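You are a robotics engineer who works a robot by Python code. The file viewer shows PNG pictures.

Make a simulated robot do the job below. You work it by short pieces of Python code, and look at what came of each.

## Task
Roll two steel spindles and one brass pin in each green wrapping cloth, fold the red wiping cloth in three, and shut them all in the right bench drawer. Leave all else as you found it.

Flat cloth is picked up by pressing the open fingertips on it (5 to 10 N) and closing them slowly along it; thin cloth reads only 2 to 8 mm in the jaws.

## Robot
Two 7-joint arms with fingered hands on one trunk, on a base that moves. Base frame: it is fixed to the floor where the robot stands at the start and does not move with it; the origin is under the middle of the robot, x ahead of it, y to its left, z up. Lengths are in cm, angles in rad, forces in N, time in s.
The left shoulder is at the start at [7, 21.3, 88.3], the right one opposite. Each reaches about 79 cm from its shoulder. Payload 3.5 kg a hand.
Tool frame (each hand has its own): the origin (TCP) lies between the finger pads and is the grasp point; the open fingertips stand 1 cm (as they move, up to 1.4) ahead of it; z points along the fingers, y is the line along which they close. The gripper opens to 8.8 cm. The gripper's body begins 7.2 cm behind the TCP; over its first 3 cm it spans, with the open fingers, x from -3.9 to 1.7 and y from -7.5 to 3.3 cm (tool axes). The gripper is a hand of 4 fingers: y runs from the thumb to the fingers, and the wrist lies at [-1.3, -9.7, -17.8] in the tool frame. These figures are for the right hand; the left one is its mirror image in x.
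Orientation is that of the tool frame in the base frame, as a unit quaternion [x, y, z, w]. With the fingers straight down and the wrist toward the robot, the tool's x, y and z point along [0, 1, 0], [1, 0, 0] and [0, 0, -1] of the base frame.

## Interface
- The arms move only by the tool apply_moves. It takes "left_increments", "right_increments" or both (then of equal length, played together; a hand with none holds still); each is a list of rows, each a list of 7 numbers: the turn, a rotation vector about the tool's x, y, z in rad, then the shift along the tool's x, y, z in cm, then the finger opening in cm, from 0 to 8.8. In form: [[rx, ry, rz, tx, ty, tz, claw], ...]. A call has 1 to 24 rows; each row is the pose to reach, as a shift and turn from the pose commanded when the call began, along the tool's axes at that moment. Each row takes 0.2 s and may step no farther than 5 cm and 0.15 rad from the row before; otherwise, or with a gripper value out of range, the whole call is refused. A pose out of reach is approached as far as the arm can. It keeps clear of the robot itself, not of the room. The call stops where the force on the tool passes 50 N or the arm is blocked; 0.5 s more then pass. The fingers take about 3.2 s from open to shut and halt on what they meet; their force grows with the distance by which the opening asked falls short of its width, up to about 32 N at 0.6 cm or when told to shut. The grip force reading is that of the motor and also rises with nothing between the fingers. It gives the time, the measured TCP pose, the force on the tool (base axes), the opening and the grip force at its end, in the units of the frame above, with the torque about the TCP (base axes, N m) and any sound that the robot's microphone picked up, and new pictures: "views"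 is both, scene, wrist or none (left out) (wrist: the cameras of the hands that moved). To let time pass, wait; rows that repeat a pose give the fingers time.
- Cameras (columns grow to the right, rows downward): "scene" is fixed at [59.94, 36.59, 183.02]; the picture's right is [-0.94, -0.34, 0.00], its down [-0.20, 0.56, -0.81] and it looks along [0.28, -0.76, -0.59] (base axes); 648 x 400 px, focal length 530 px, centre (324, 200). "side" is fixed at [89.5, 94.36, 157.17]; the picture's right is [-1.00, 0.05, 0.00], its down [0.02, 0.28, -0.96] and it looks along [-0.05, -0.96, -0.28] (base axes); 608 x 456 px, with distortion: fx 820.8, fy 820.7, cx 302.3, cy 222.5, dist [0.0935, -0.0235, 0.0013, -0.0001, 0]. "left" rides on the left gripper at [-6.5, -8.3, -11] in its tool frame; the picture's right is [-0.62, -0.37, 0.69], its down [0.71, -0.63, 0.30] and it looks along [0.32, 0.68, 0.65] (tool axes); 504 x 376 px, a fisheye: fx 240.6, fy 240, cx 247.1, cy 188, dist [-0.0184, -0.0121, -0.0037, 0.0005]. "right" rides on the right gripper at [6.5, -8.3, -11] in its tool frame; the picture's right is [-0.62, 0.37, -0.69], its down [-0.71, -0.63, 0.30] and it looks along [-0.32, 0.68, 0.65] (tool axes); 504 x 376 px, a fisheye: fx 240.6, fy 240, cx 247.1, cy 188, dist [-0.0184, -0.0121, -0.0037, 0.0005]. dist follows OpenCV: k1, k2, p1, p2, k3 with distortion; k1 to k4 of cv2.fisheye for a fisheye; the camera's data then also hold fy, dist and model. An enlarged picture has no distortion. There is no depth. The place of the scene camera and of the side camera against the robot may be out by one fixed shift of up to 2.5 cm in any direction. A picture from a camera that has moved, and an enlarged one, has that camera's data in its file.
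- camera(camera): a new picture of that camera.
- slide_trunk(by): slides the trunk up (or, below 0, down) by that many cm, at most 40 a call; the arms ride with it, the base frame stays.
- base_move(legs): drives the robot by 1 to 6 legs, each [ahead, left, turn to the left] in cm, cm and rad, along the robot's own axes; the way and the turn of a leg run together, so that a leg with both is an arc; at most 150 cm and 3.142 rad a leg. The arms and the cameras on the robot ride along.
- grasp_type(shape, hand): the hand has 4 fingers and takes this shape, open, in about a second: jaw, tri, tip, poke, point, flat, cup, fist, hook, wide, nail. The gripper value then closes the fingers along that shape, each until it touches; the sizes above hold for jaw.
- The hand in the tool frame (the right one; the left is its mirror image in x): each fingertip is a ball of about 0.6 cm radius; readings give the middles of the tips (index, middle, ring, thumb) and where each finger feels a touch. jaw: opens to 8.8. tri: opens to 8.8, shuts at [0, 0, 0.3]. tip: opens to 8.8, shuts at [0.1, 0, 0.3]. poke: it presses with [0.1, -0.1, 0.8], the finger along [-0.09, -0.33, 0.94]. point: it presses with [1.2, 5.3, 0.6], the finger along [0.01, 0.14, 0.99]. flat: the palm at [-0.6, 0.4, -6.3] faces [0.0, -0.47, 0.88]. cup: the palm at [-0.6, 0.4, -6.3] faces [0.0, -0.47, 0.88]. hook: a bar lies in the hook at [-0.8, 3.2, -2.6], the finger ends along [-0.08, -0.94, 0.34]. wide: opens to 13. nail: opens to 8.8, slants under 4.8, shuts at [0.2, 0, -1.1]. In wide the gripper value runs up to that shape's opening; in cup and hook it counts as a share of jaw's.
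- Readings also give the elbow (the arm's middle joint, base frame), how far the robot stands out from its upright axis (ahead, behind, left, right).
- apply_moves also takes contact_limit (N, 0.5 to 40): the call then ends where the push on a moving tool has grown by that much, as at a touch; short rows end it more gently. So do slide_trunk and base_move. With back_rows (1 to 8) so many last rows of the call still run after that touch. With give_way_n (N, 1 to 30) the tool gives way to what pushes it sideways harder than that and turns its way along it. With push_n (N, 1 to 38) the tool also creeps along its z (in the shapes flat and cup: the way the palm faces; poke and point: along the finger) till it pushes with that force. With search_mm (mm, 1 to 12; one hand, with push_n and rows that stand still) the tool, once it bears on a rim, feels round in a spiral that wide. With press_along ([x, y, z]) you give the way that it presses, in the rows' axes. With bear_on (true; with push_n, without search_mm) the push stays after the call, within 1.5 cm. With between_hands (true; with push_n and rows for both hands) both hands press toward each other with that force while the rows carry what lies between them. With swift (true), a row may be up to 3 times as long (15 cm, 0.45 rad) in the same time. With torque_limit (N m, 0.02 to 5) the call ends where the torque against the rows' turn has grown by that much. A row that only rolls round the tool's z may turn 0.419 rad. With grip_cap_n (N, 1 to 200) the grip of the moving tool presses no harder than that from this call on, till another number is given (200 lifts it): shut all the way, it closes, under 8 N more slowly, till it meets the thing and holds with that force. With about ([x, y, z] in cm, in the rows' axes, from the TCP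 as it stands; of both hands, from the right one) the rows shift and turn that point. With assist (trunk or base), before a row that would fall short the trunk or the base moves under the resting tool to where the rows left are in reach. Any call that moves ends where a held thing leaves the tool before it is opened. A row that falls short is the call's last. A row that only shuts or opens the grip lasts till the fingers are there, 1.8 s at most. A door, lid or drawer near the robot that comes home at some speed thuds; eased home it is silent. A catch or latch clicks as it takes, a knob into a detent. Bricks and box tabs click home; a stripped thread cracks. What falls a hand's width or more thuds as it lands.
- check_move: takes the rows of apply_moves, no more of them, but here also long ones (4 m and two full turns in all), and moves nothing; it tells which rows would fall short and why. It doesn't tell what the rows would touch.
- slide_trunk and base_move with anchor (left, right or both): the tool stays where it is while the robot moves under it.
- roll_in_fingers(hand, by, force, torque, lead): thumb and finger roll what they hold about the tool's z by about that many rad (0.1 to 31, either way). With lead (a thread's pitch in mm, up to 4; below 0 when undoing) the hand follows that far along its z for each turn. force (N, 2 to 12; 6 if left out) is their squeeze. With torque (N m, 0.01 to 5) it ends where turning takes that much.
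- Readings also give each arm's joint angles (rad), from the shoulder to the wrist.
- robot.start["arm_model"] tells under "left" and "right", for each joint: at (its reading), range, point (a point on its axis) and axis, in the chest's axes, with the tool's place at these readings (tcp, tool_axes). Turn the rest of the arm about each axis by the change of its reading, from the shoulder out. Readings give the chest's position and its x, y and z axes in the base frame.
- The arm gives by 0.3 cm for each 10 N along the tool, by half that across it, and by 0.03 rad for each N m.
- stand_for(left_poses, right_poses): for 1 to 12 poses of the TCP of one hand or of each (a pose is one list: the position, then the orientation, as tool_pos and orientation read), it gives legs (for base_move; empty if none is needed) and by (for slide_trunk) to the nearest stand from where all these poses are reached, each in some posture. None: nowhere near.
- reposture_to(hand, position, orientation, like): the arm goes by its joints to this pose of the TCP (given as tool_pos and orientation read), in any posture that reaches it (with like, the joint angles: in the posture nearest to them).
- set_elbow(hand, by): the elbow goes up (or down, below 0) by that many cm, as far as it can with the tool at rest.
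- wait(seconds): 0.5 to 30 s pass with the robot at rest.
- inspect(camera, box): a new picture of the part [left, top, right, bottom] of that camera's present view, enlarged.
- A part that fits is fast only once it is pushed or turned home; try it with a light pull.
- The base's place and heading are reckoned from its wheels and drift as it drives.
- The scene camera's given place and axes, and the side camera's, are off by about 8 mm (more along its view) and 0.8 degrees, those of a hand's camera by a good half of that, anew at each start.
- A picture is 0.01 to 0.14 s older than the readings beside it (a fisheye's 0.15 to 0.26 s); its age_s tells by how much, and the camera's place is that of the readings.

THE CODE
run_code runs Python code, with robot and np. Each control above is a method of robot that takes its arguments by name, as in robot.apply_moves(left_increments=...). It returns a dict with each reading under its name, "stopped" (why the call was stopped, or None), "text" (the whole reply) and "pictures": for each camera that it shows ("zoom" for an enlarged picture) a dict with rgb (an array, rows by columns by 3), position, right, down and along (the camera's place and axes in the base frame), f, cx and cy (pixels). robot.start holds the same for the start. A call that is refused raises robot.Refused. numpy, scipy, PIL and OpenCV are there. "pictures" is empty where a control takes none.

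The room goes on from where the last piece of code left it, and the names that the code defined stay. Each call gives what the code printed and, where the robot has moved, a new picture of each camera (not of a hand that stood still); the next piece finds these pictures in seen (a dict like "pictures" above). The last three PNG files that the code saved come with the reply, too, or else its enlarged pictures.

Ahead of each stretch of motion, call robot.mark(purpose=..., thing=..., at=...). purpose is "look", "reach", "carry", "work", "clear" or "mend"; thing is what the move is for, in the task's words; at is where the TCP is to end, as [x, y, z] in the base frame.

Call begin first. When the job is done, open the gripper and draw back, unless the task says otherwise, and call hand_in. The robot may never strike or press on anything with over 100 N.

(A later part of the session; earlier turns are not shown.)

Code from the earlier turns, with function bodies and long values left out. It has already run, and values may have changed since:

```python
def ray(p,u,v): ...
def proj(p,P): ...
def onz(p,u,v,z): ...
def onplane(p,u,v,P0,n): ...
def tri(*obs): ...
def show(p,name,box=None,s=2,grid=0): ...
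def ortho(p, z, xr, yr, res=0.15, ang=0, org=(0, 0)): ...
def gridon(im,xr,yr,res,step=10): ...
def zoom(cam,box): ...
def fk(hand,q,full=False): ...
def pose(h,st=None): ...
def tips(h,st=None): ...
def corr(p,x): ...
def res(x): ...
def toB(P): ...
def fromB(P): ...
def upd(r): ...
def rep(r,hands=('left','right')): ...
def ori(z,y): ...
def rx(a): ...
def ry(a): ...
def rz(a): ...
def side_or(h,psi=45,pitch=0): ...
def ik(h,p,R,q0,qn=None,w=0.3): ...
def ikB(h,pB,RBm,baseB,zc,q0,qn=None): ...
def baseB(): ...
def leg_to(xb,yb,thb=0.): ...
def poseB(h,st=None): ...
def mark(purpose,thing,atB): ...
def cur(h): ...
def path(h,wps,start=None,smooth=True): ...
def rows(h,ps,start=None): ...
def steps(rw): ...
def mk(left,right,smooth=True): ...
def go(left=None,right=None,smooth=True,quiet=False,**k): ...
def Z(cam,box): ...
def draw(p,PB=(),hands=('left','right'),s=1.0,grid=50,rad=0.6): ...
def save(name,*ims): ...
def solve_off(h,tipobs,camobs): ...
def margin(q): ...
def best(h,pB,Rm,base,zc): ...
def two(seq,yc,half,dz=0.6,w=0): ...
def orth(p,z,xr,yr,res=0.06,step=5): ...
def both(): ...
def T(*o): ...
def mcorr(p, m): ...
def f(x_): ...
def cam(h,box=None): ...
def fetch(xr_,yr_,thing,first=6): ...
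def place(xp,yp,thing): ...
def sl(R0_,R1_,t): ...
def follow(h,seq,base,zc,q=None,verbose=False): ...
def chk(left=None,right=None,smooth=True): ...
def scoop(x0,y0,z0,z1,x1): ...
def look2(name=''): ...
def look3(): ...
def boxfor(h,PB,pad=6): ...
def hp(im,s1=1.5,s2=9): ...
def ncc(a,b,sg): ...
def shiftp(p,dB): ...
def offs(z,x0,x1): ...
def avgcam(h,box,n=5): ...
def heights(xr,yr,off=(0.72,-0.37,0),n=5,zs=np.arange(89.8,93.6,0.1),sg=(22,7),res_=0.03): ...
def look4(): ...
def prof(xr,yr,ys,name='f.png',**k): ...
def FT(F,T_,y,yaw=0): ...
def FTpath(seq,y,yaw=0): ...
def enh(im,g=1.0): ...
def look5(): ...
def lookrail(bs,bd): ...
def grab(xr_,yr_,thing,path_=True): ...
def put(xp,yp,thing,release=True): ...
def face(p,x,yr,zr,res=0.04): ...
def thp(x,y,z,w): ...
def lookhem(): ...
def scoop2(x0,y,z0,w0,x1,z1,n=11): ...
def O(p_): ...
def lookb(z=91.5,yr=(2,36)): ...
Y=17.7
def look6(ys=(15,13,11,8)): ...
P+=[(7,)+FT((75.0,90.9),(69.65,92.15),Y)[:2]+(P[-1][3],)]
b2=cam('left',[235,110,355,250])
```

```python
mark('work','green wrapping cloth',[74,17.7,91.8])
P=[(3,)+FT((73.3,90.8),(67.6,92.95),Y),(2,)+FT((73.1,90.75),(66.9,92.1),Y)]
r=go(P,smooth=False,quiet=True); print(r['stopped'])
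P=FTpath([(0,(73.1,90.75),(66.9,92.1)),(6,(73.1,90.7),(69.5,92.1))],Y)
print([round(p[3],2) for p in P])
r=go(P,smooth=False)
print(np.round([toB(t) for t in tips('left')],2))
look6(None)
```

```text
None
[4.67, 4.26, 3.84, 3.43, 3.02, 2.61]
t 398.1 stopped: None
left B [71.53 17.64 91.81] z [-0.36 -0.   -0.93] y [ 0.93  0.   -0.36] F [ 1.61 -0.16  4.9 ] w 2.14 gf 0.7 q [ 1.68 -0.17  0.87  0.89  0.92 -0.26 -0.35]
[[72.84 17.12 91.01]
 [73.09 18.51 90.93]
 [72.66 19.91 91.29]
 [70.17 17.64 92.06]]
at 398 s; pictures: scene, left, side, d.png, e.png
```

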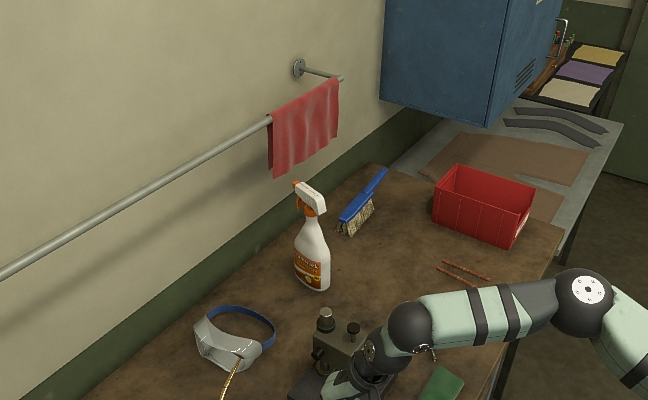

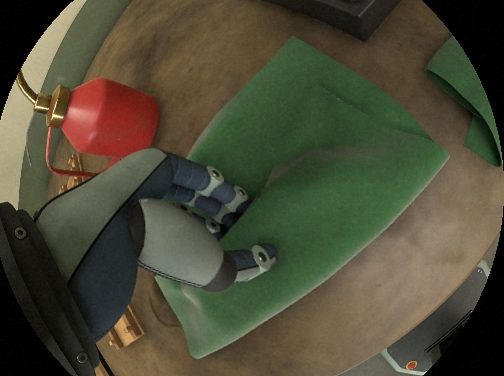

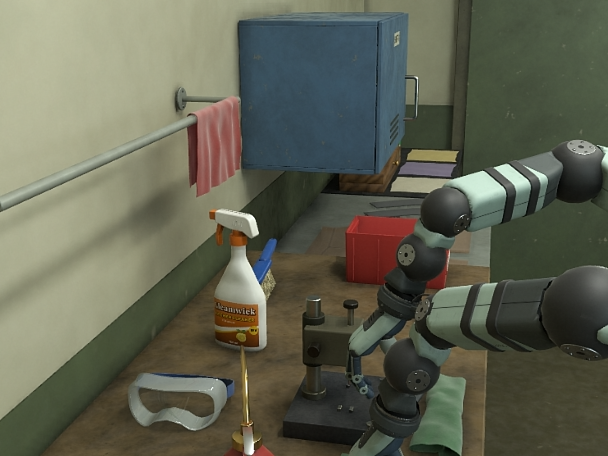

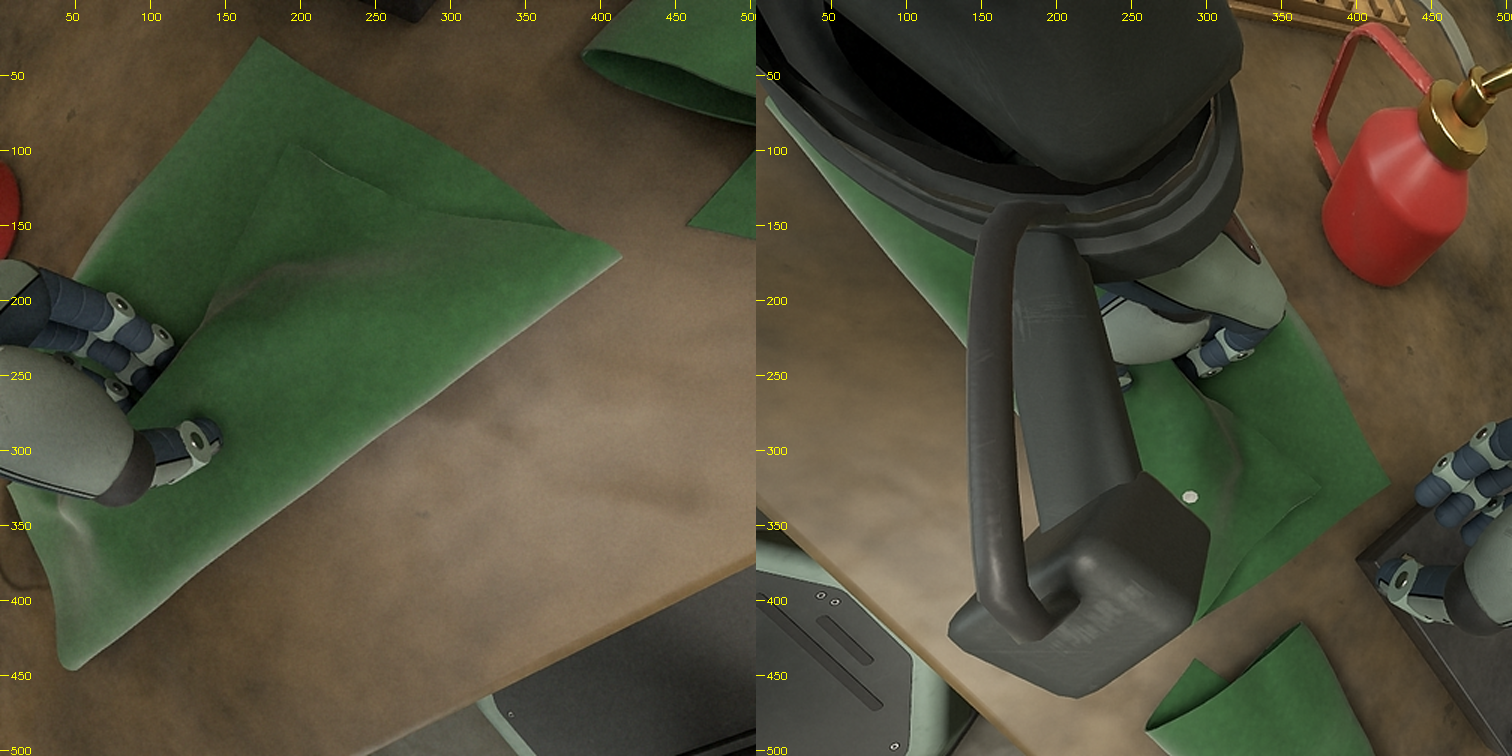

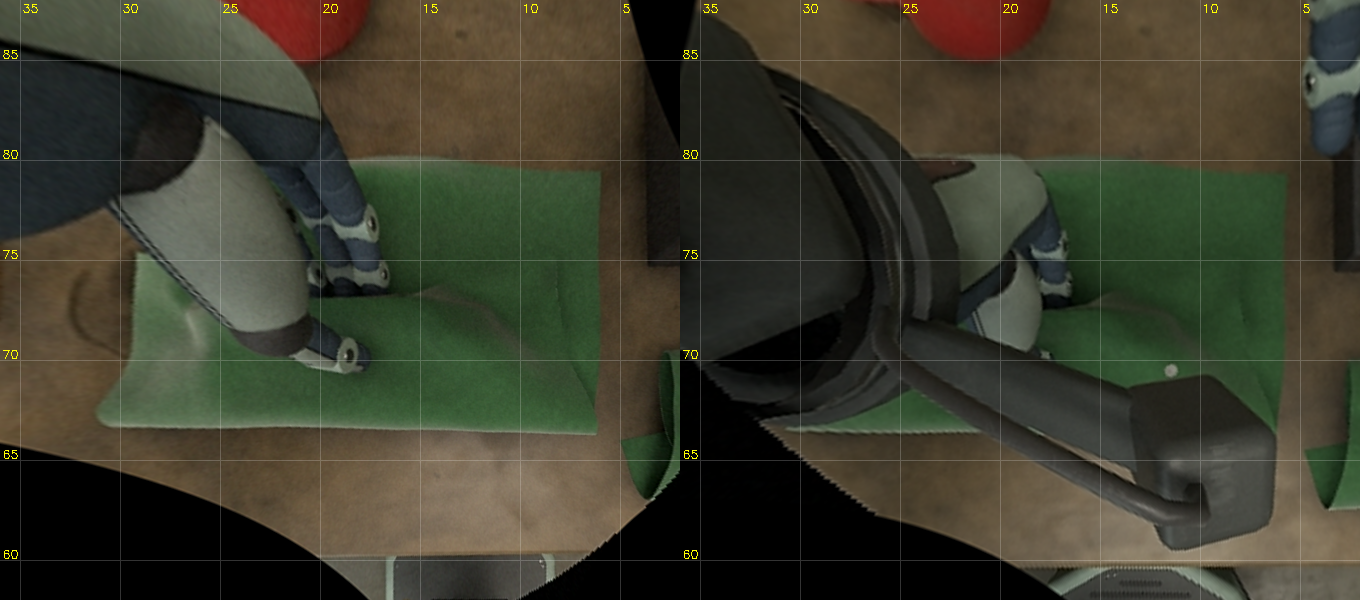

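```python
w_=2.6
P=[(7,)+FT((76.2,90.95),(72.6,92.05),Y)[:2]+(w_,)]
r=go(P,smooth=False)
print(np.round([toB(t) for t in tips('left')],2))
look6(None)
b2=cam('left',[235,110,375,260]); save('f.png',enh(draw(b2,s=1.5,hands=())).astype(np.uint8))
```

```text
t 399.4 stopped: stopped in row 4 (left hand): the held thing left the tool; the commanded pose is now the measured one
left B [72.73 17.66 91.55] z [-0.33 -0.   -0.94] y [ 0.94  0.   -0.33] F [-0.3   0.33  2.  ] w 2.58 gf 0.0 q [ 1.67 -0.2   0.84  0.84  0.9  -0.26 -0.37]
[[74.42 17.14 90.59]
 [74.43 18.56 90.67]
 [74.51 19.93 90.76]
 [70.53 17.66 92.05]]
at 399 s; pictures: scene, left, side, d.png, e.png, f.png
```

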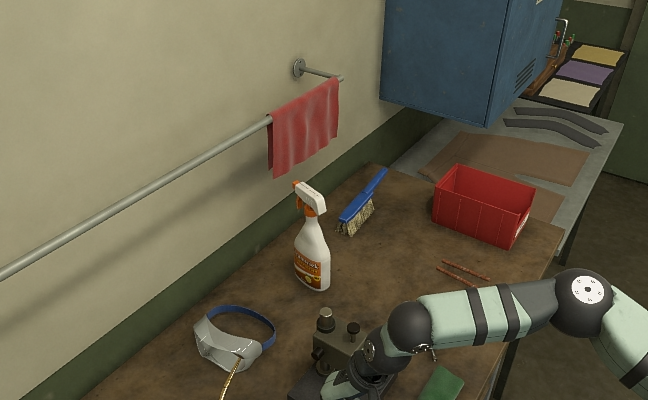

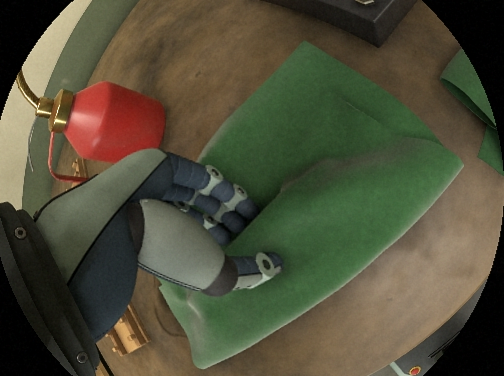

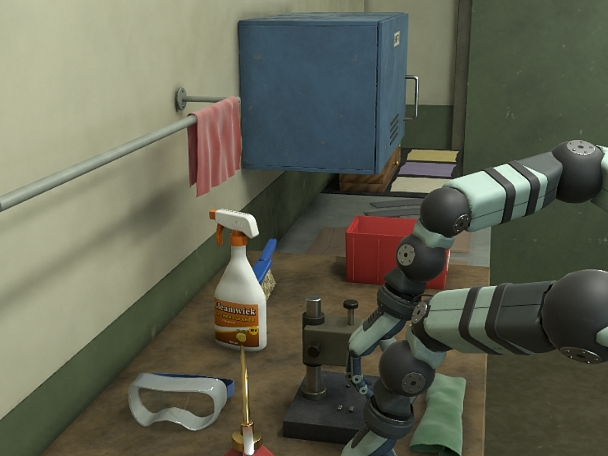

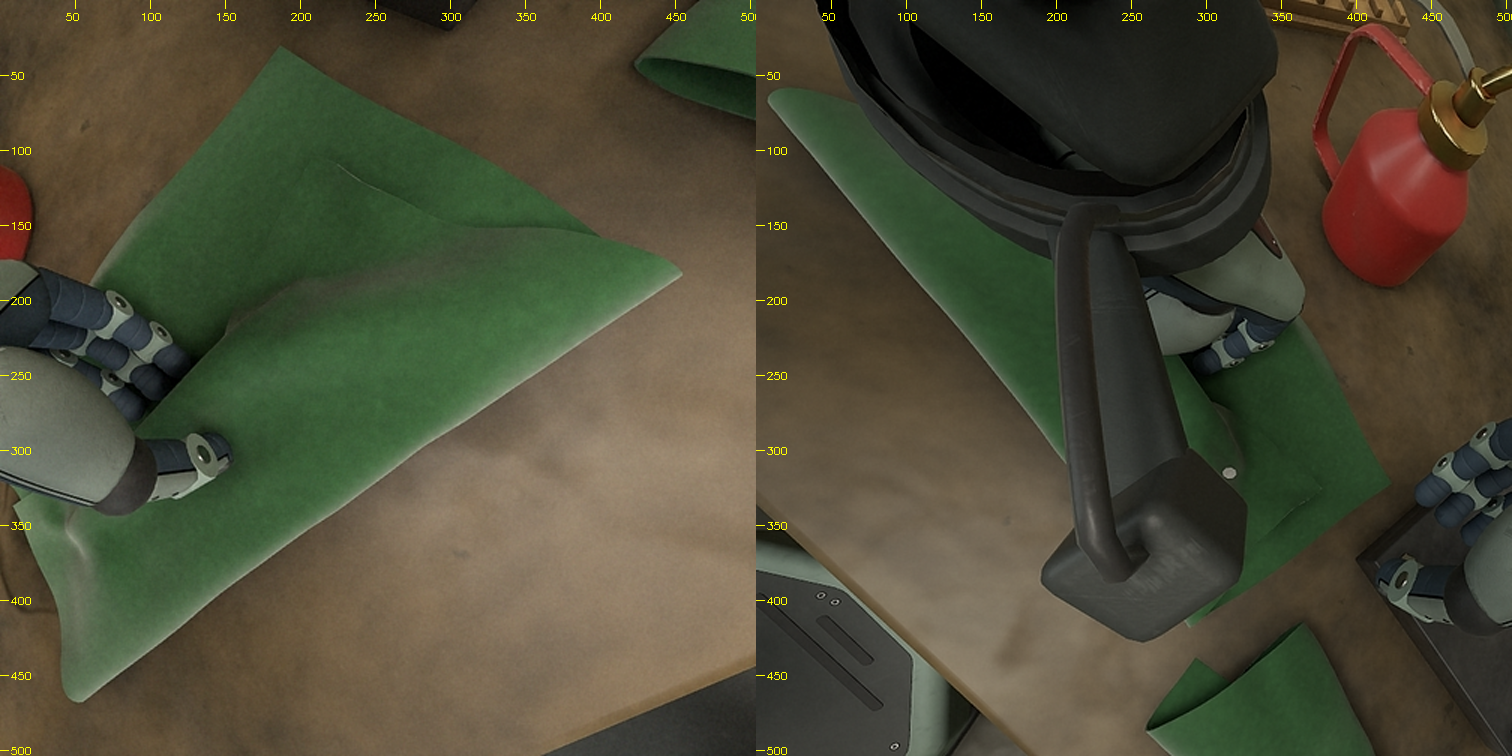

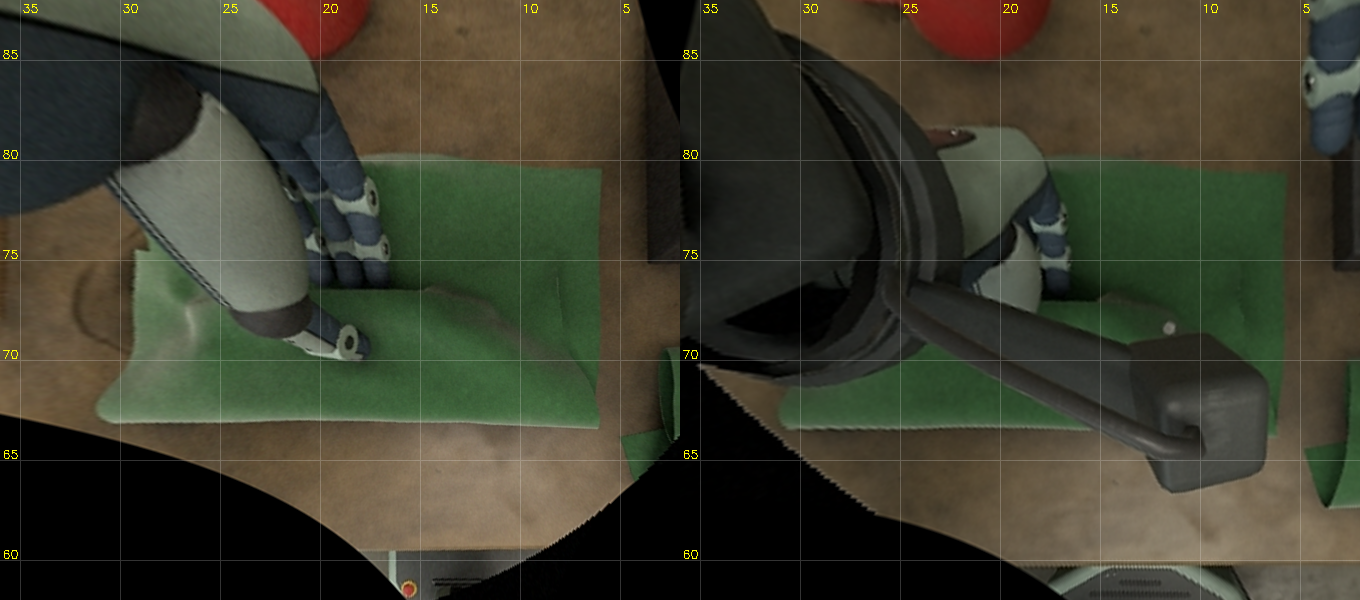

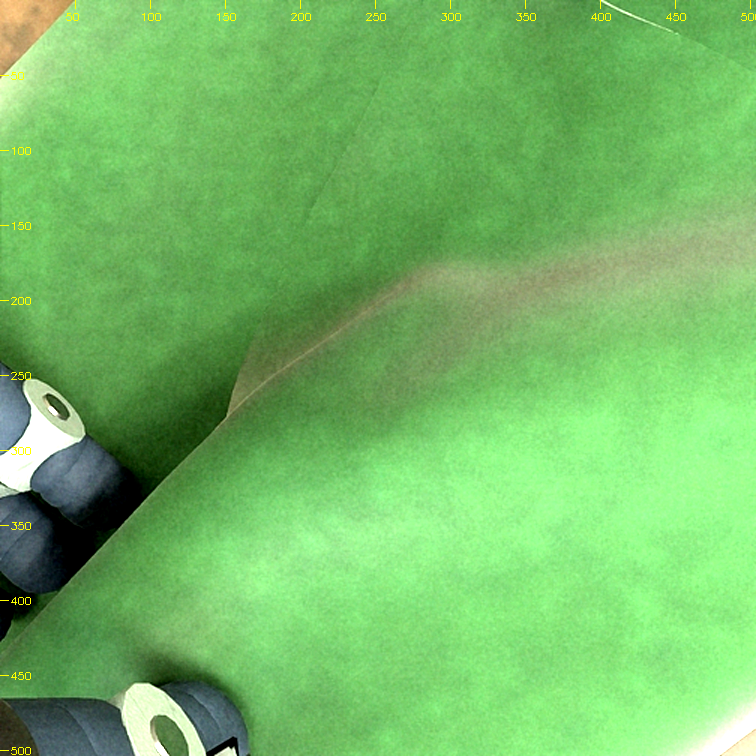

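```python
P=[(6,)+FT((76.5,90.95),(72.9,92.0),Y)[:2]+(2.6,)]
r=go(P,smooth=False)
print(np.round([toB(t) for t in tips('left')],2))
look6(None)
b2=cam('left',[235,110,375,260]); save('f.png',enh(draw(b2,s=1.5,hands=())).astype(np.uint8))
```

```text
t 401.1 stopped: None
left B [74.82 17.68 91.91] z [-0.28 -0.   -0.96] y [ 0.96 -0.   -0.28] F [ 0.11 -0.38  3.  ] w 2.62 gf 0.0 q [ 1.65 -0.22  0.81  0.75  0.86 -0.27 -0.38]
[[76.56 17.15 91.05]
 [76.57 18.57 91.13]
 [76.69 19.95 91.24]
 [72.94 17.72 92.16]]
at 401 s; pictures: scene, left, side, d.png, e.png, f.png
```

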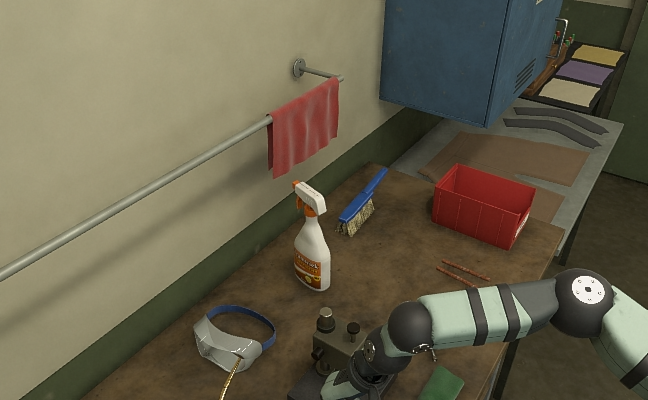

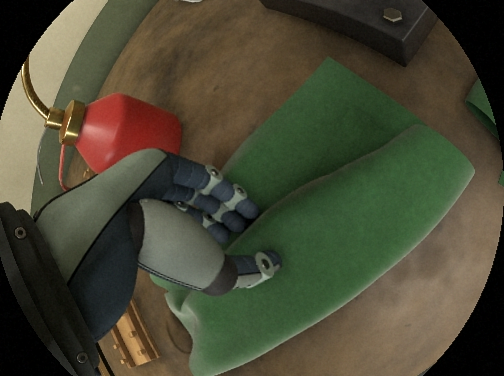

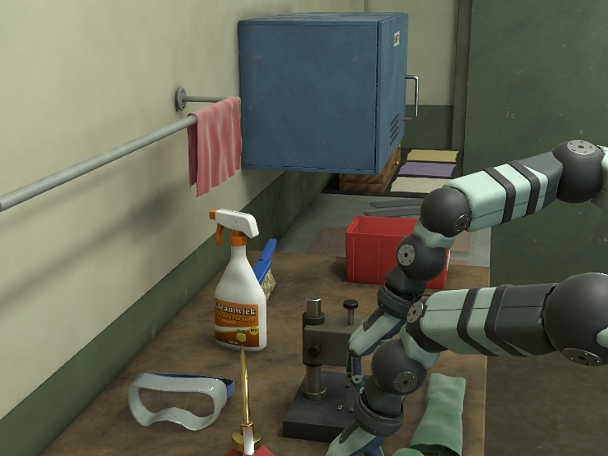

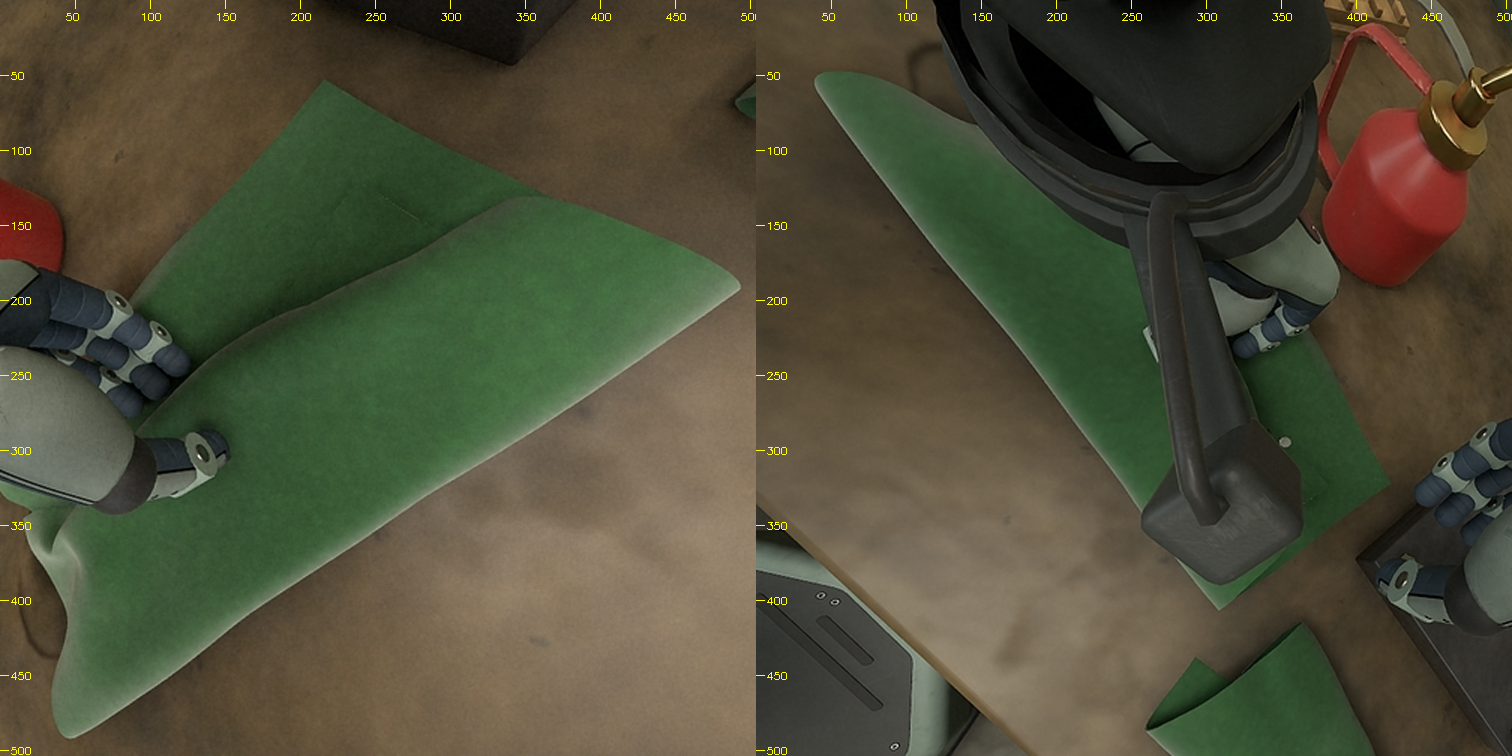

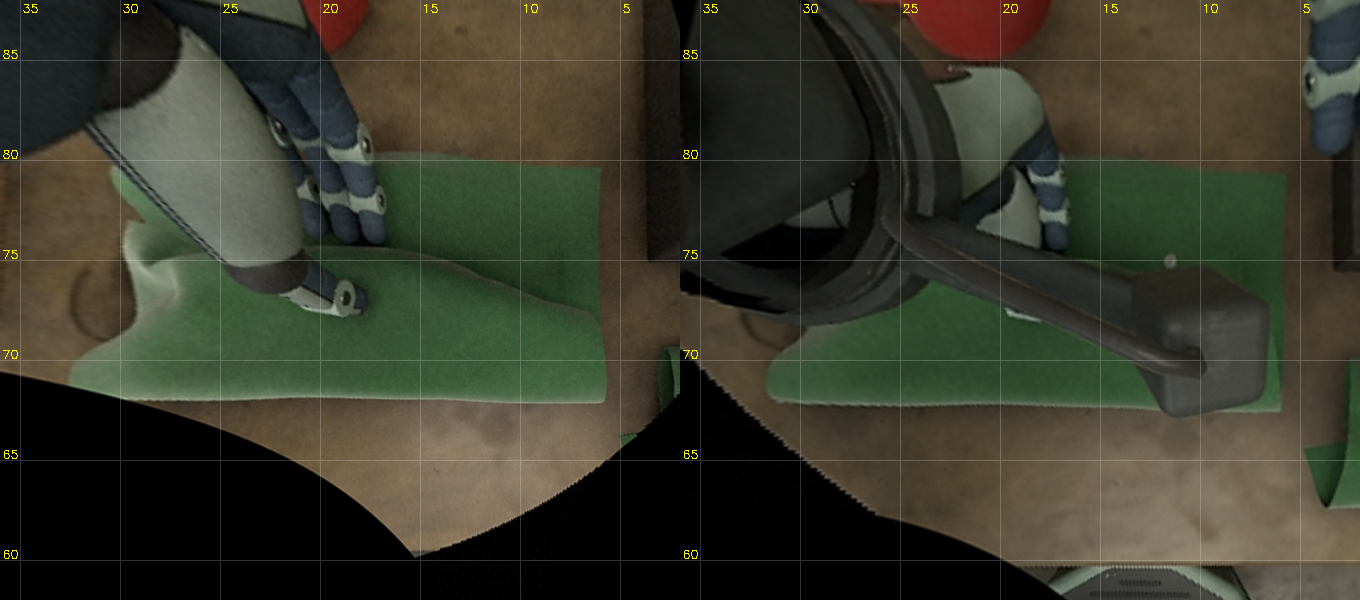

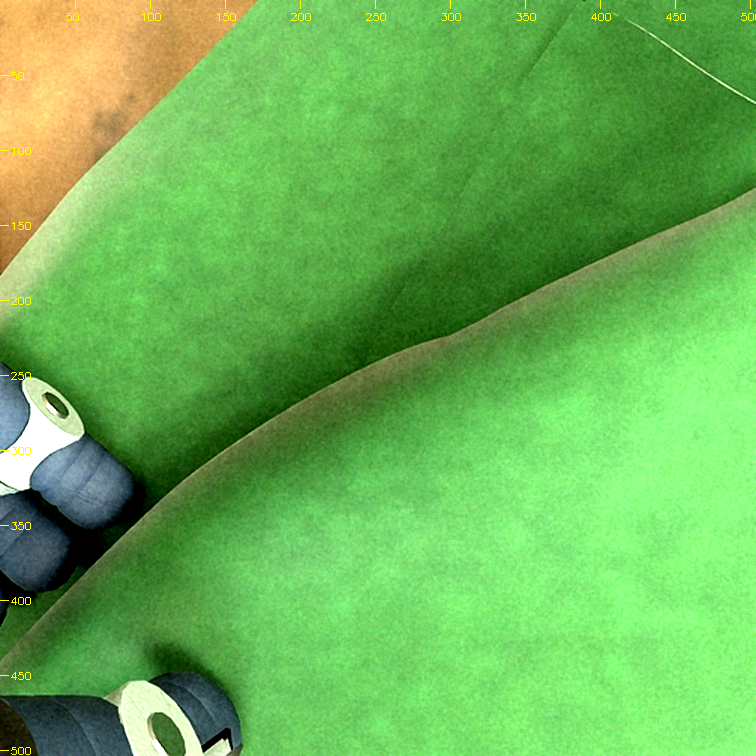

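```python
r=go([(2,)+FT((75.7,90.85),(72.9,92.2),Y),(2,)+FT((75.0,90.85),(72.1,92.65),Y)],smooth=False,quiet=True); print(r['stopped'])
r=go([(7,)+FT((72.5,90.87),(69.0,92.8),Y)],smooth=False)
print(np.round([toB(t) for t in tips('left')],2))
look6(None)
b2=cam('left',[235,110,375,260]); save('f.png',enh(draw(b2,s=1.5,hands=())).astype(np.uint8))
```

```text
None
t 404.9 stopped: None
left B [70.61 17.88 92.19] z [-0.48  0.   -0.87] y [ 0.87 -0.   -0.48] F [ 1.16 -0.39  0.2 ] w 2.82 gf 0.1 q [ 1.76 -0.29  0.5   0.87  0.62 -0.65 -0.1 ]
[[72.22 17.35 91.03]
 [72.23 18.75 90.97]
 [72.29 20.22 91.17]
 [68.72 17.84 92.88]]
at 405 s; pictures: scene, left, side, d.png, e.png, f.png
```

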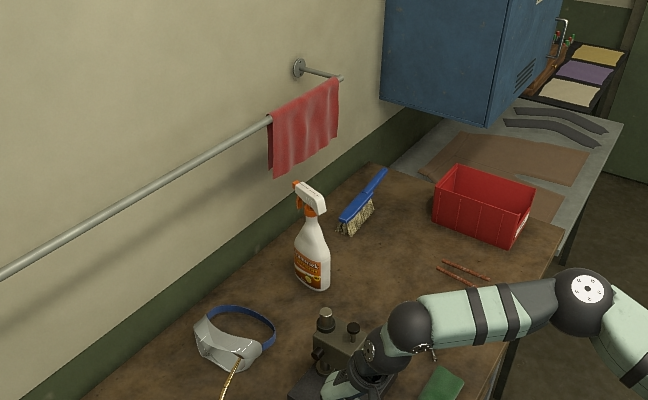

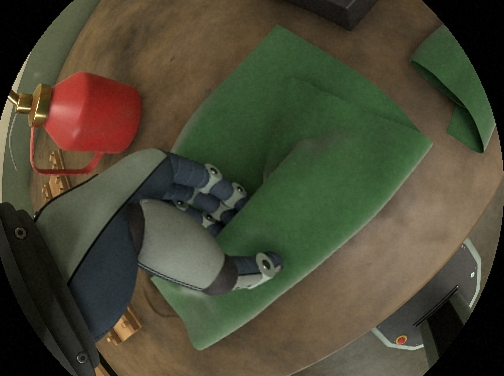

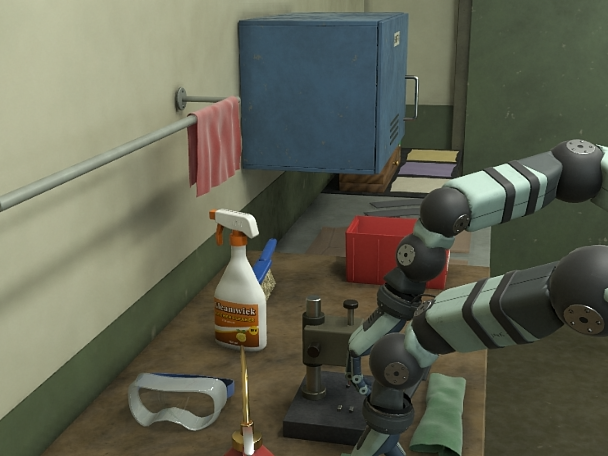

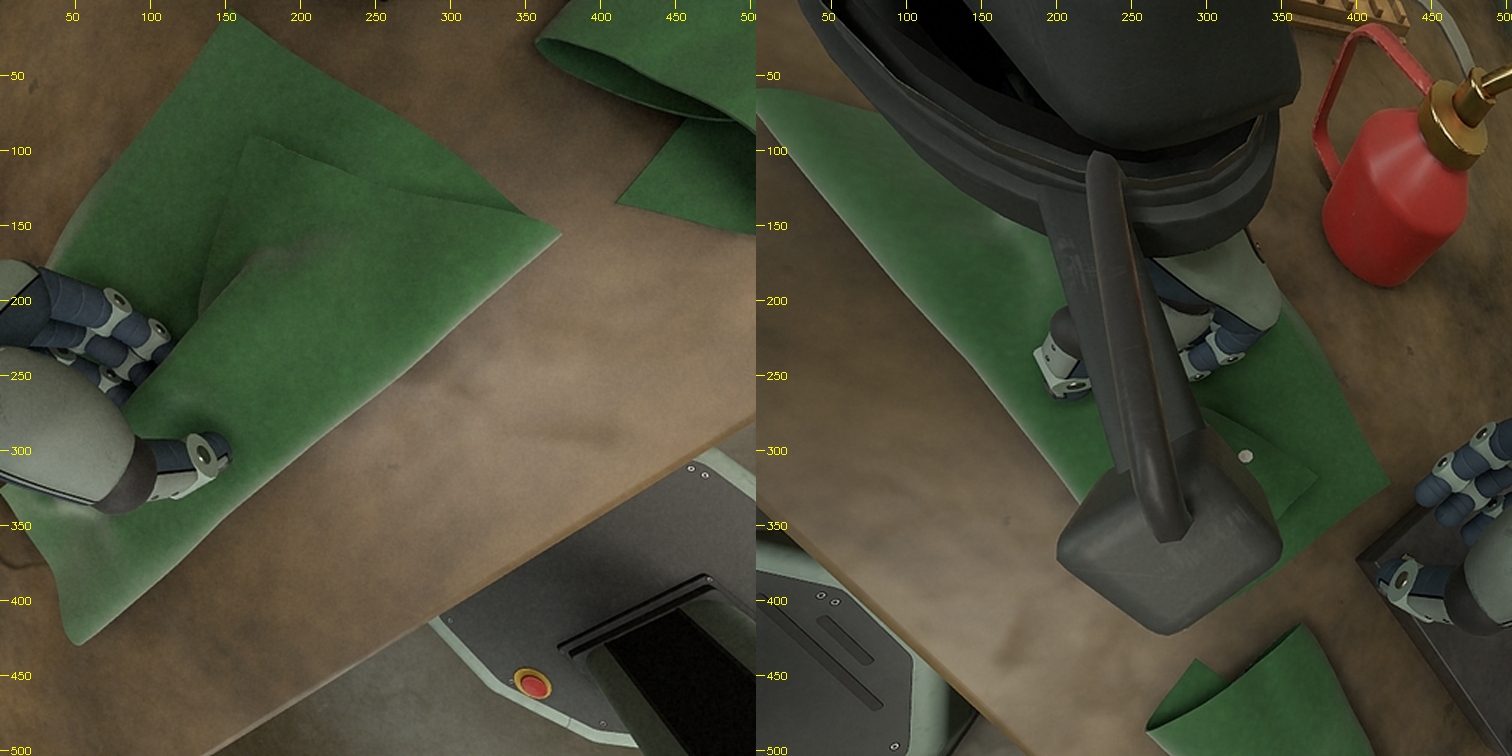

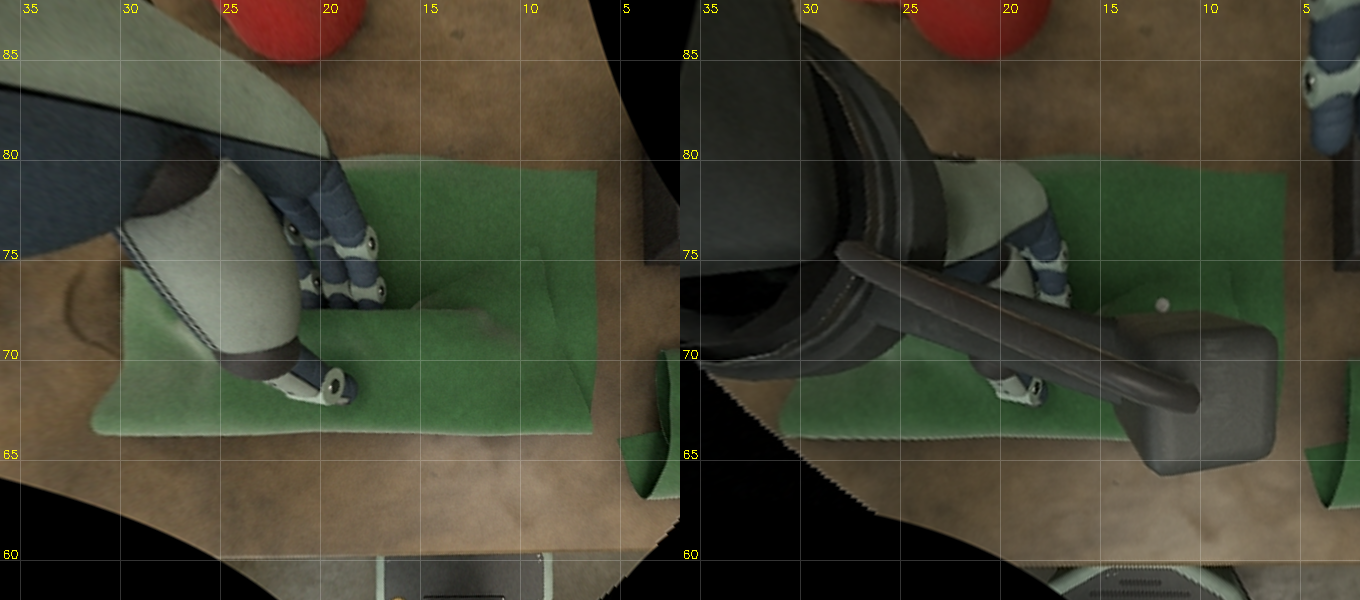

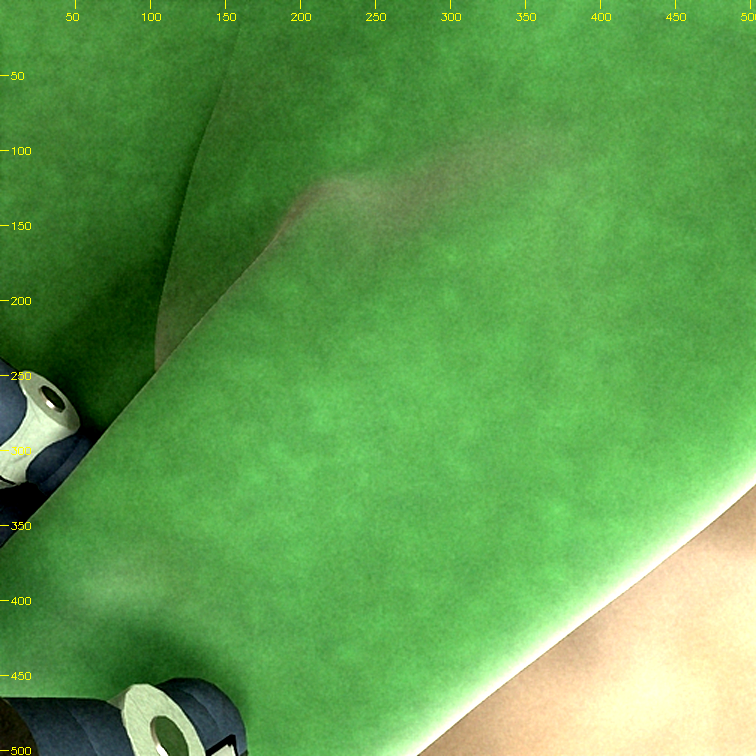

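```python
r=go([(4,)+FT((71.3,90.8),(67.8,92.75),Y)],smooth=False)
b=cam('left'); print(np.round([toB(t) for t in tips('left')],2))
save('f.png',orth(b,91.2,(58,88),(2,36),0.05))
look6(None)
```

```text
t 406.1 stopped: None
left B [69.72 17.71 91.92] z [-0.48  0.   -0.87] y [ 0.87  0.   -0.48] F [0.42 0.33 0.  ] w 2.75 gf 0.2 q [ 1.76 -0.26  0.58  0.92  0.7  -0.58 -0.14]
[[71.34 17.2  90.76]
 [71.32 18.59 90.62]
 [71.38 20.07 90.9 ]
 [67.83 17.66 92.61]]
at 406 s; pictures: scene, left, side, f.png, d.png, e.png
```

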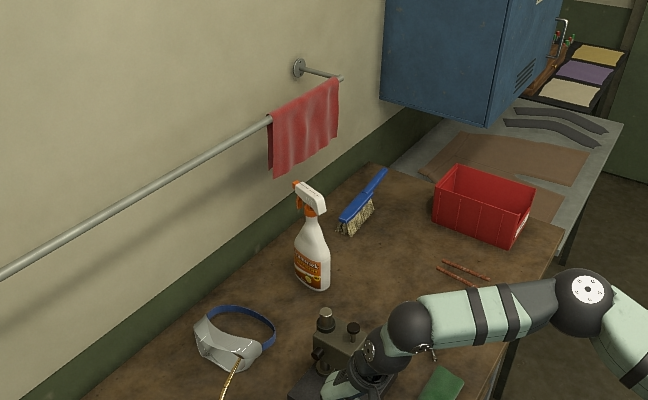

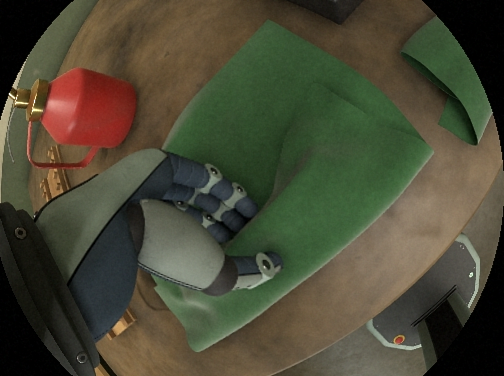

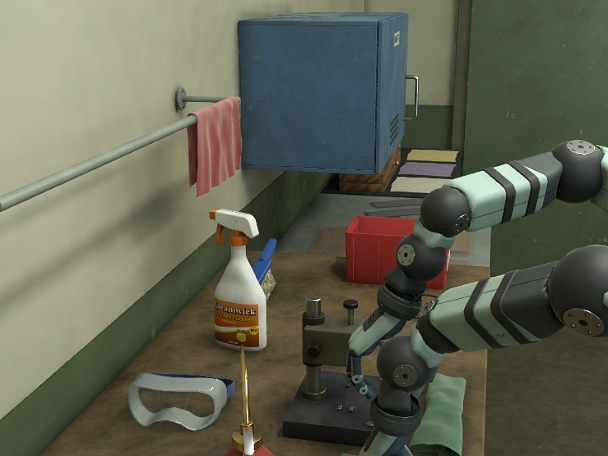

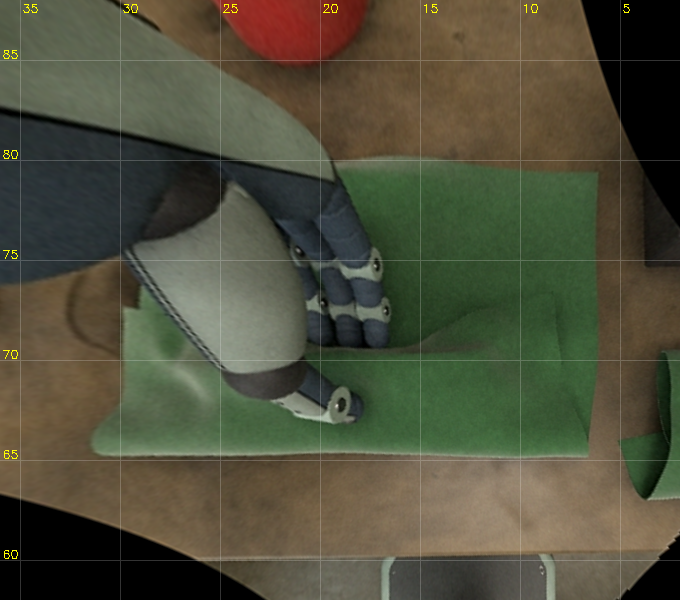

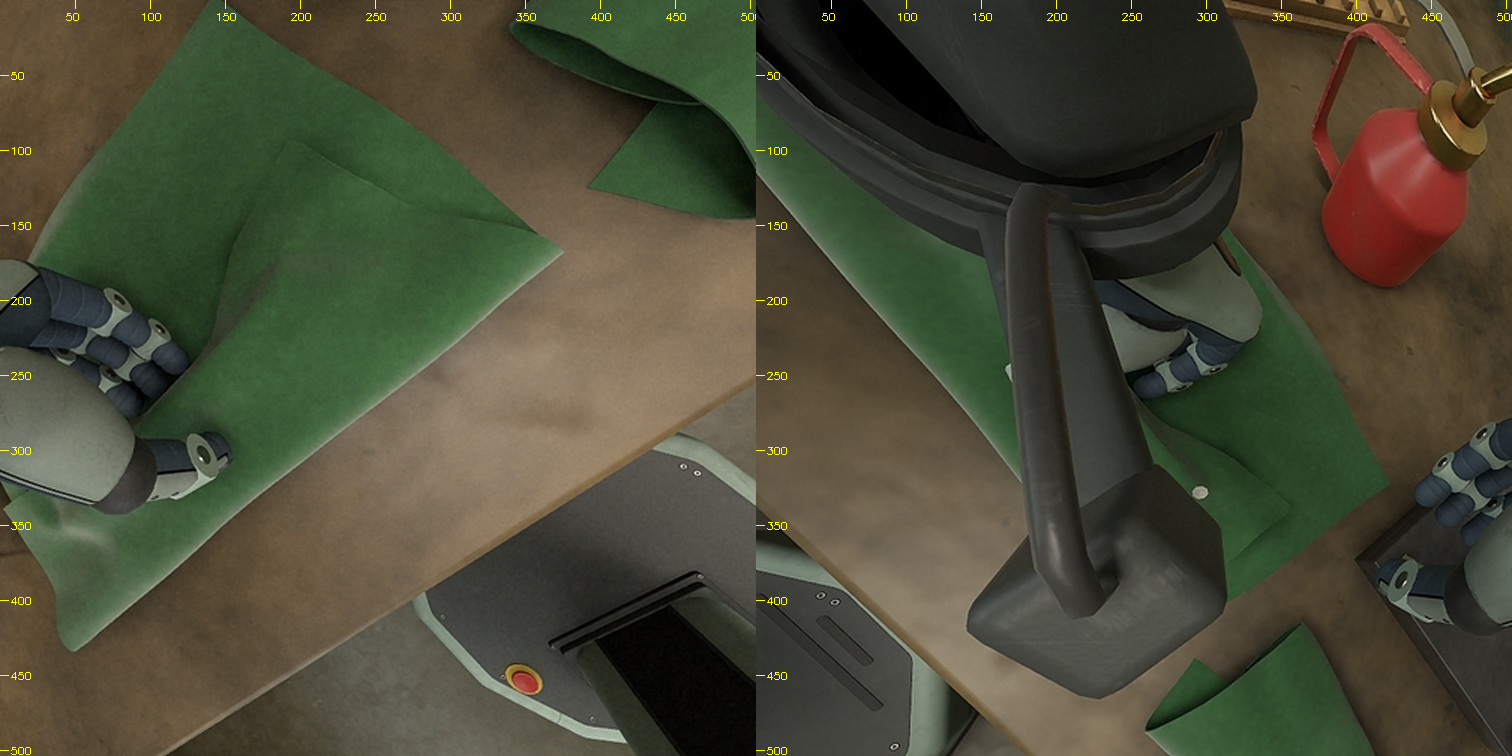

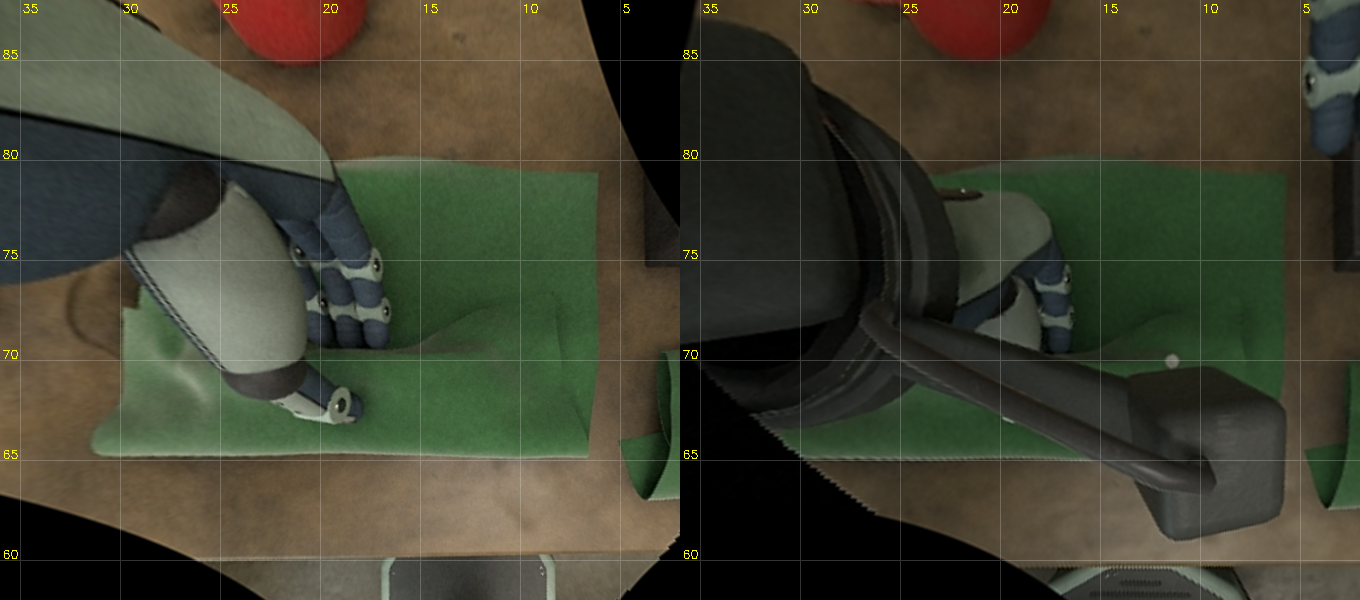

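```python
r=go([(4,)+FT((70.2,90.87),(66.7,92.8),Y)],smooth=False,quiet=True); print(r['stopped'])
mark('reach','green wrapping cloth',[80,19,91])
r=go([(2,)+FT((71.2,91.3),(67.7,93.2),Y),(6,(78.8,19.0,95.0),O(4),3.6)])
look6(None)
prof((74,85),(10,26),[21.5,19,16,13])
```

```text
None
t 409.9 stopped: None
left B [78.76 19.   94.96] z [-0.07 -0.   -1.  ] y [ 1.   -0.   -0.07] F [ 0.5   0.77 -0.1 ] w 3.47 gf 0.0 q [ 1.82 -0.22  0.55  0.99  0.59 -0.16 -0.1 ]
at 410 s; pictures: scene, left, side, d.png, e.png, f.png
```

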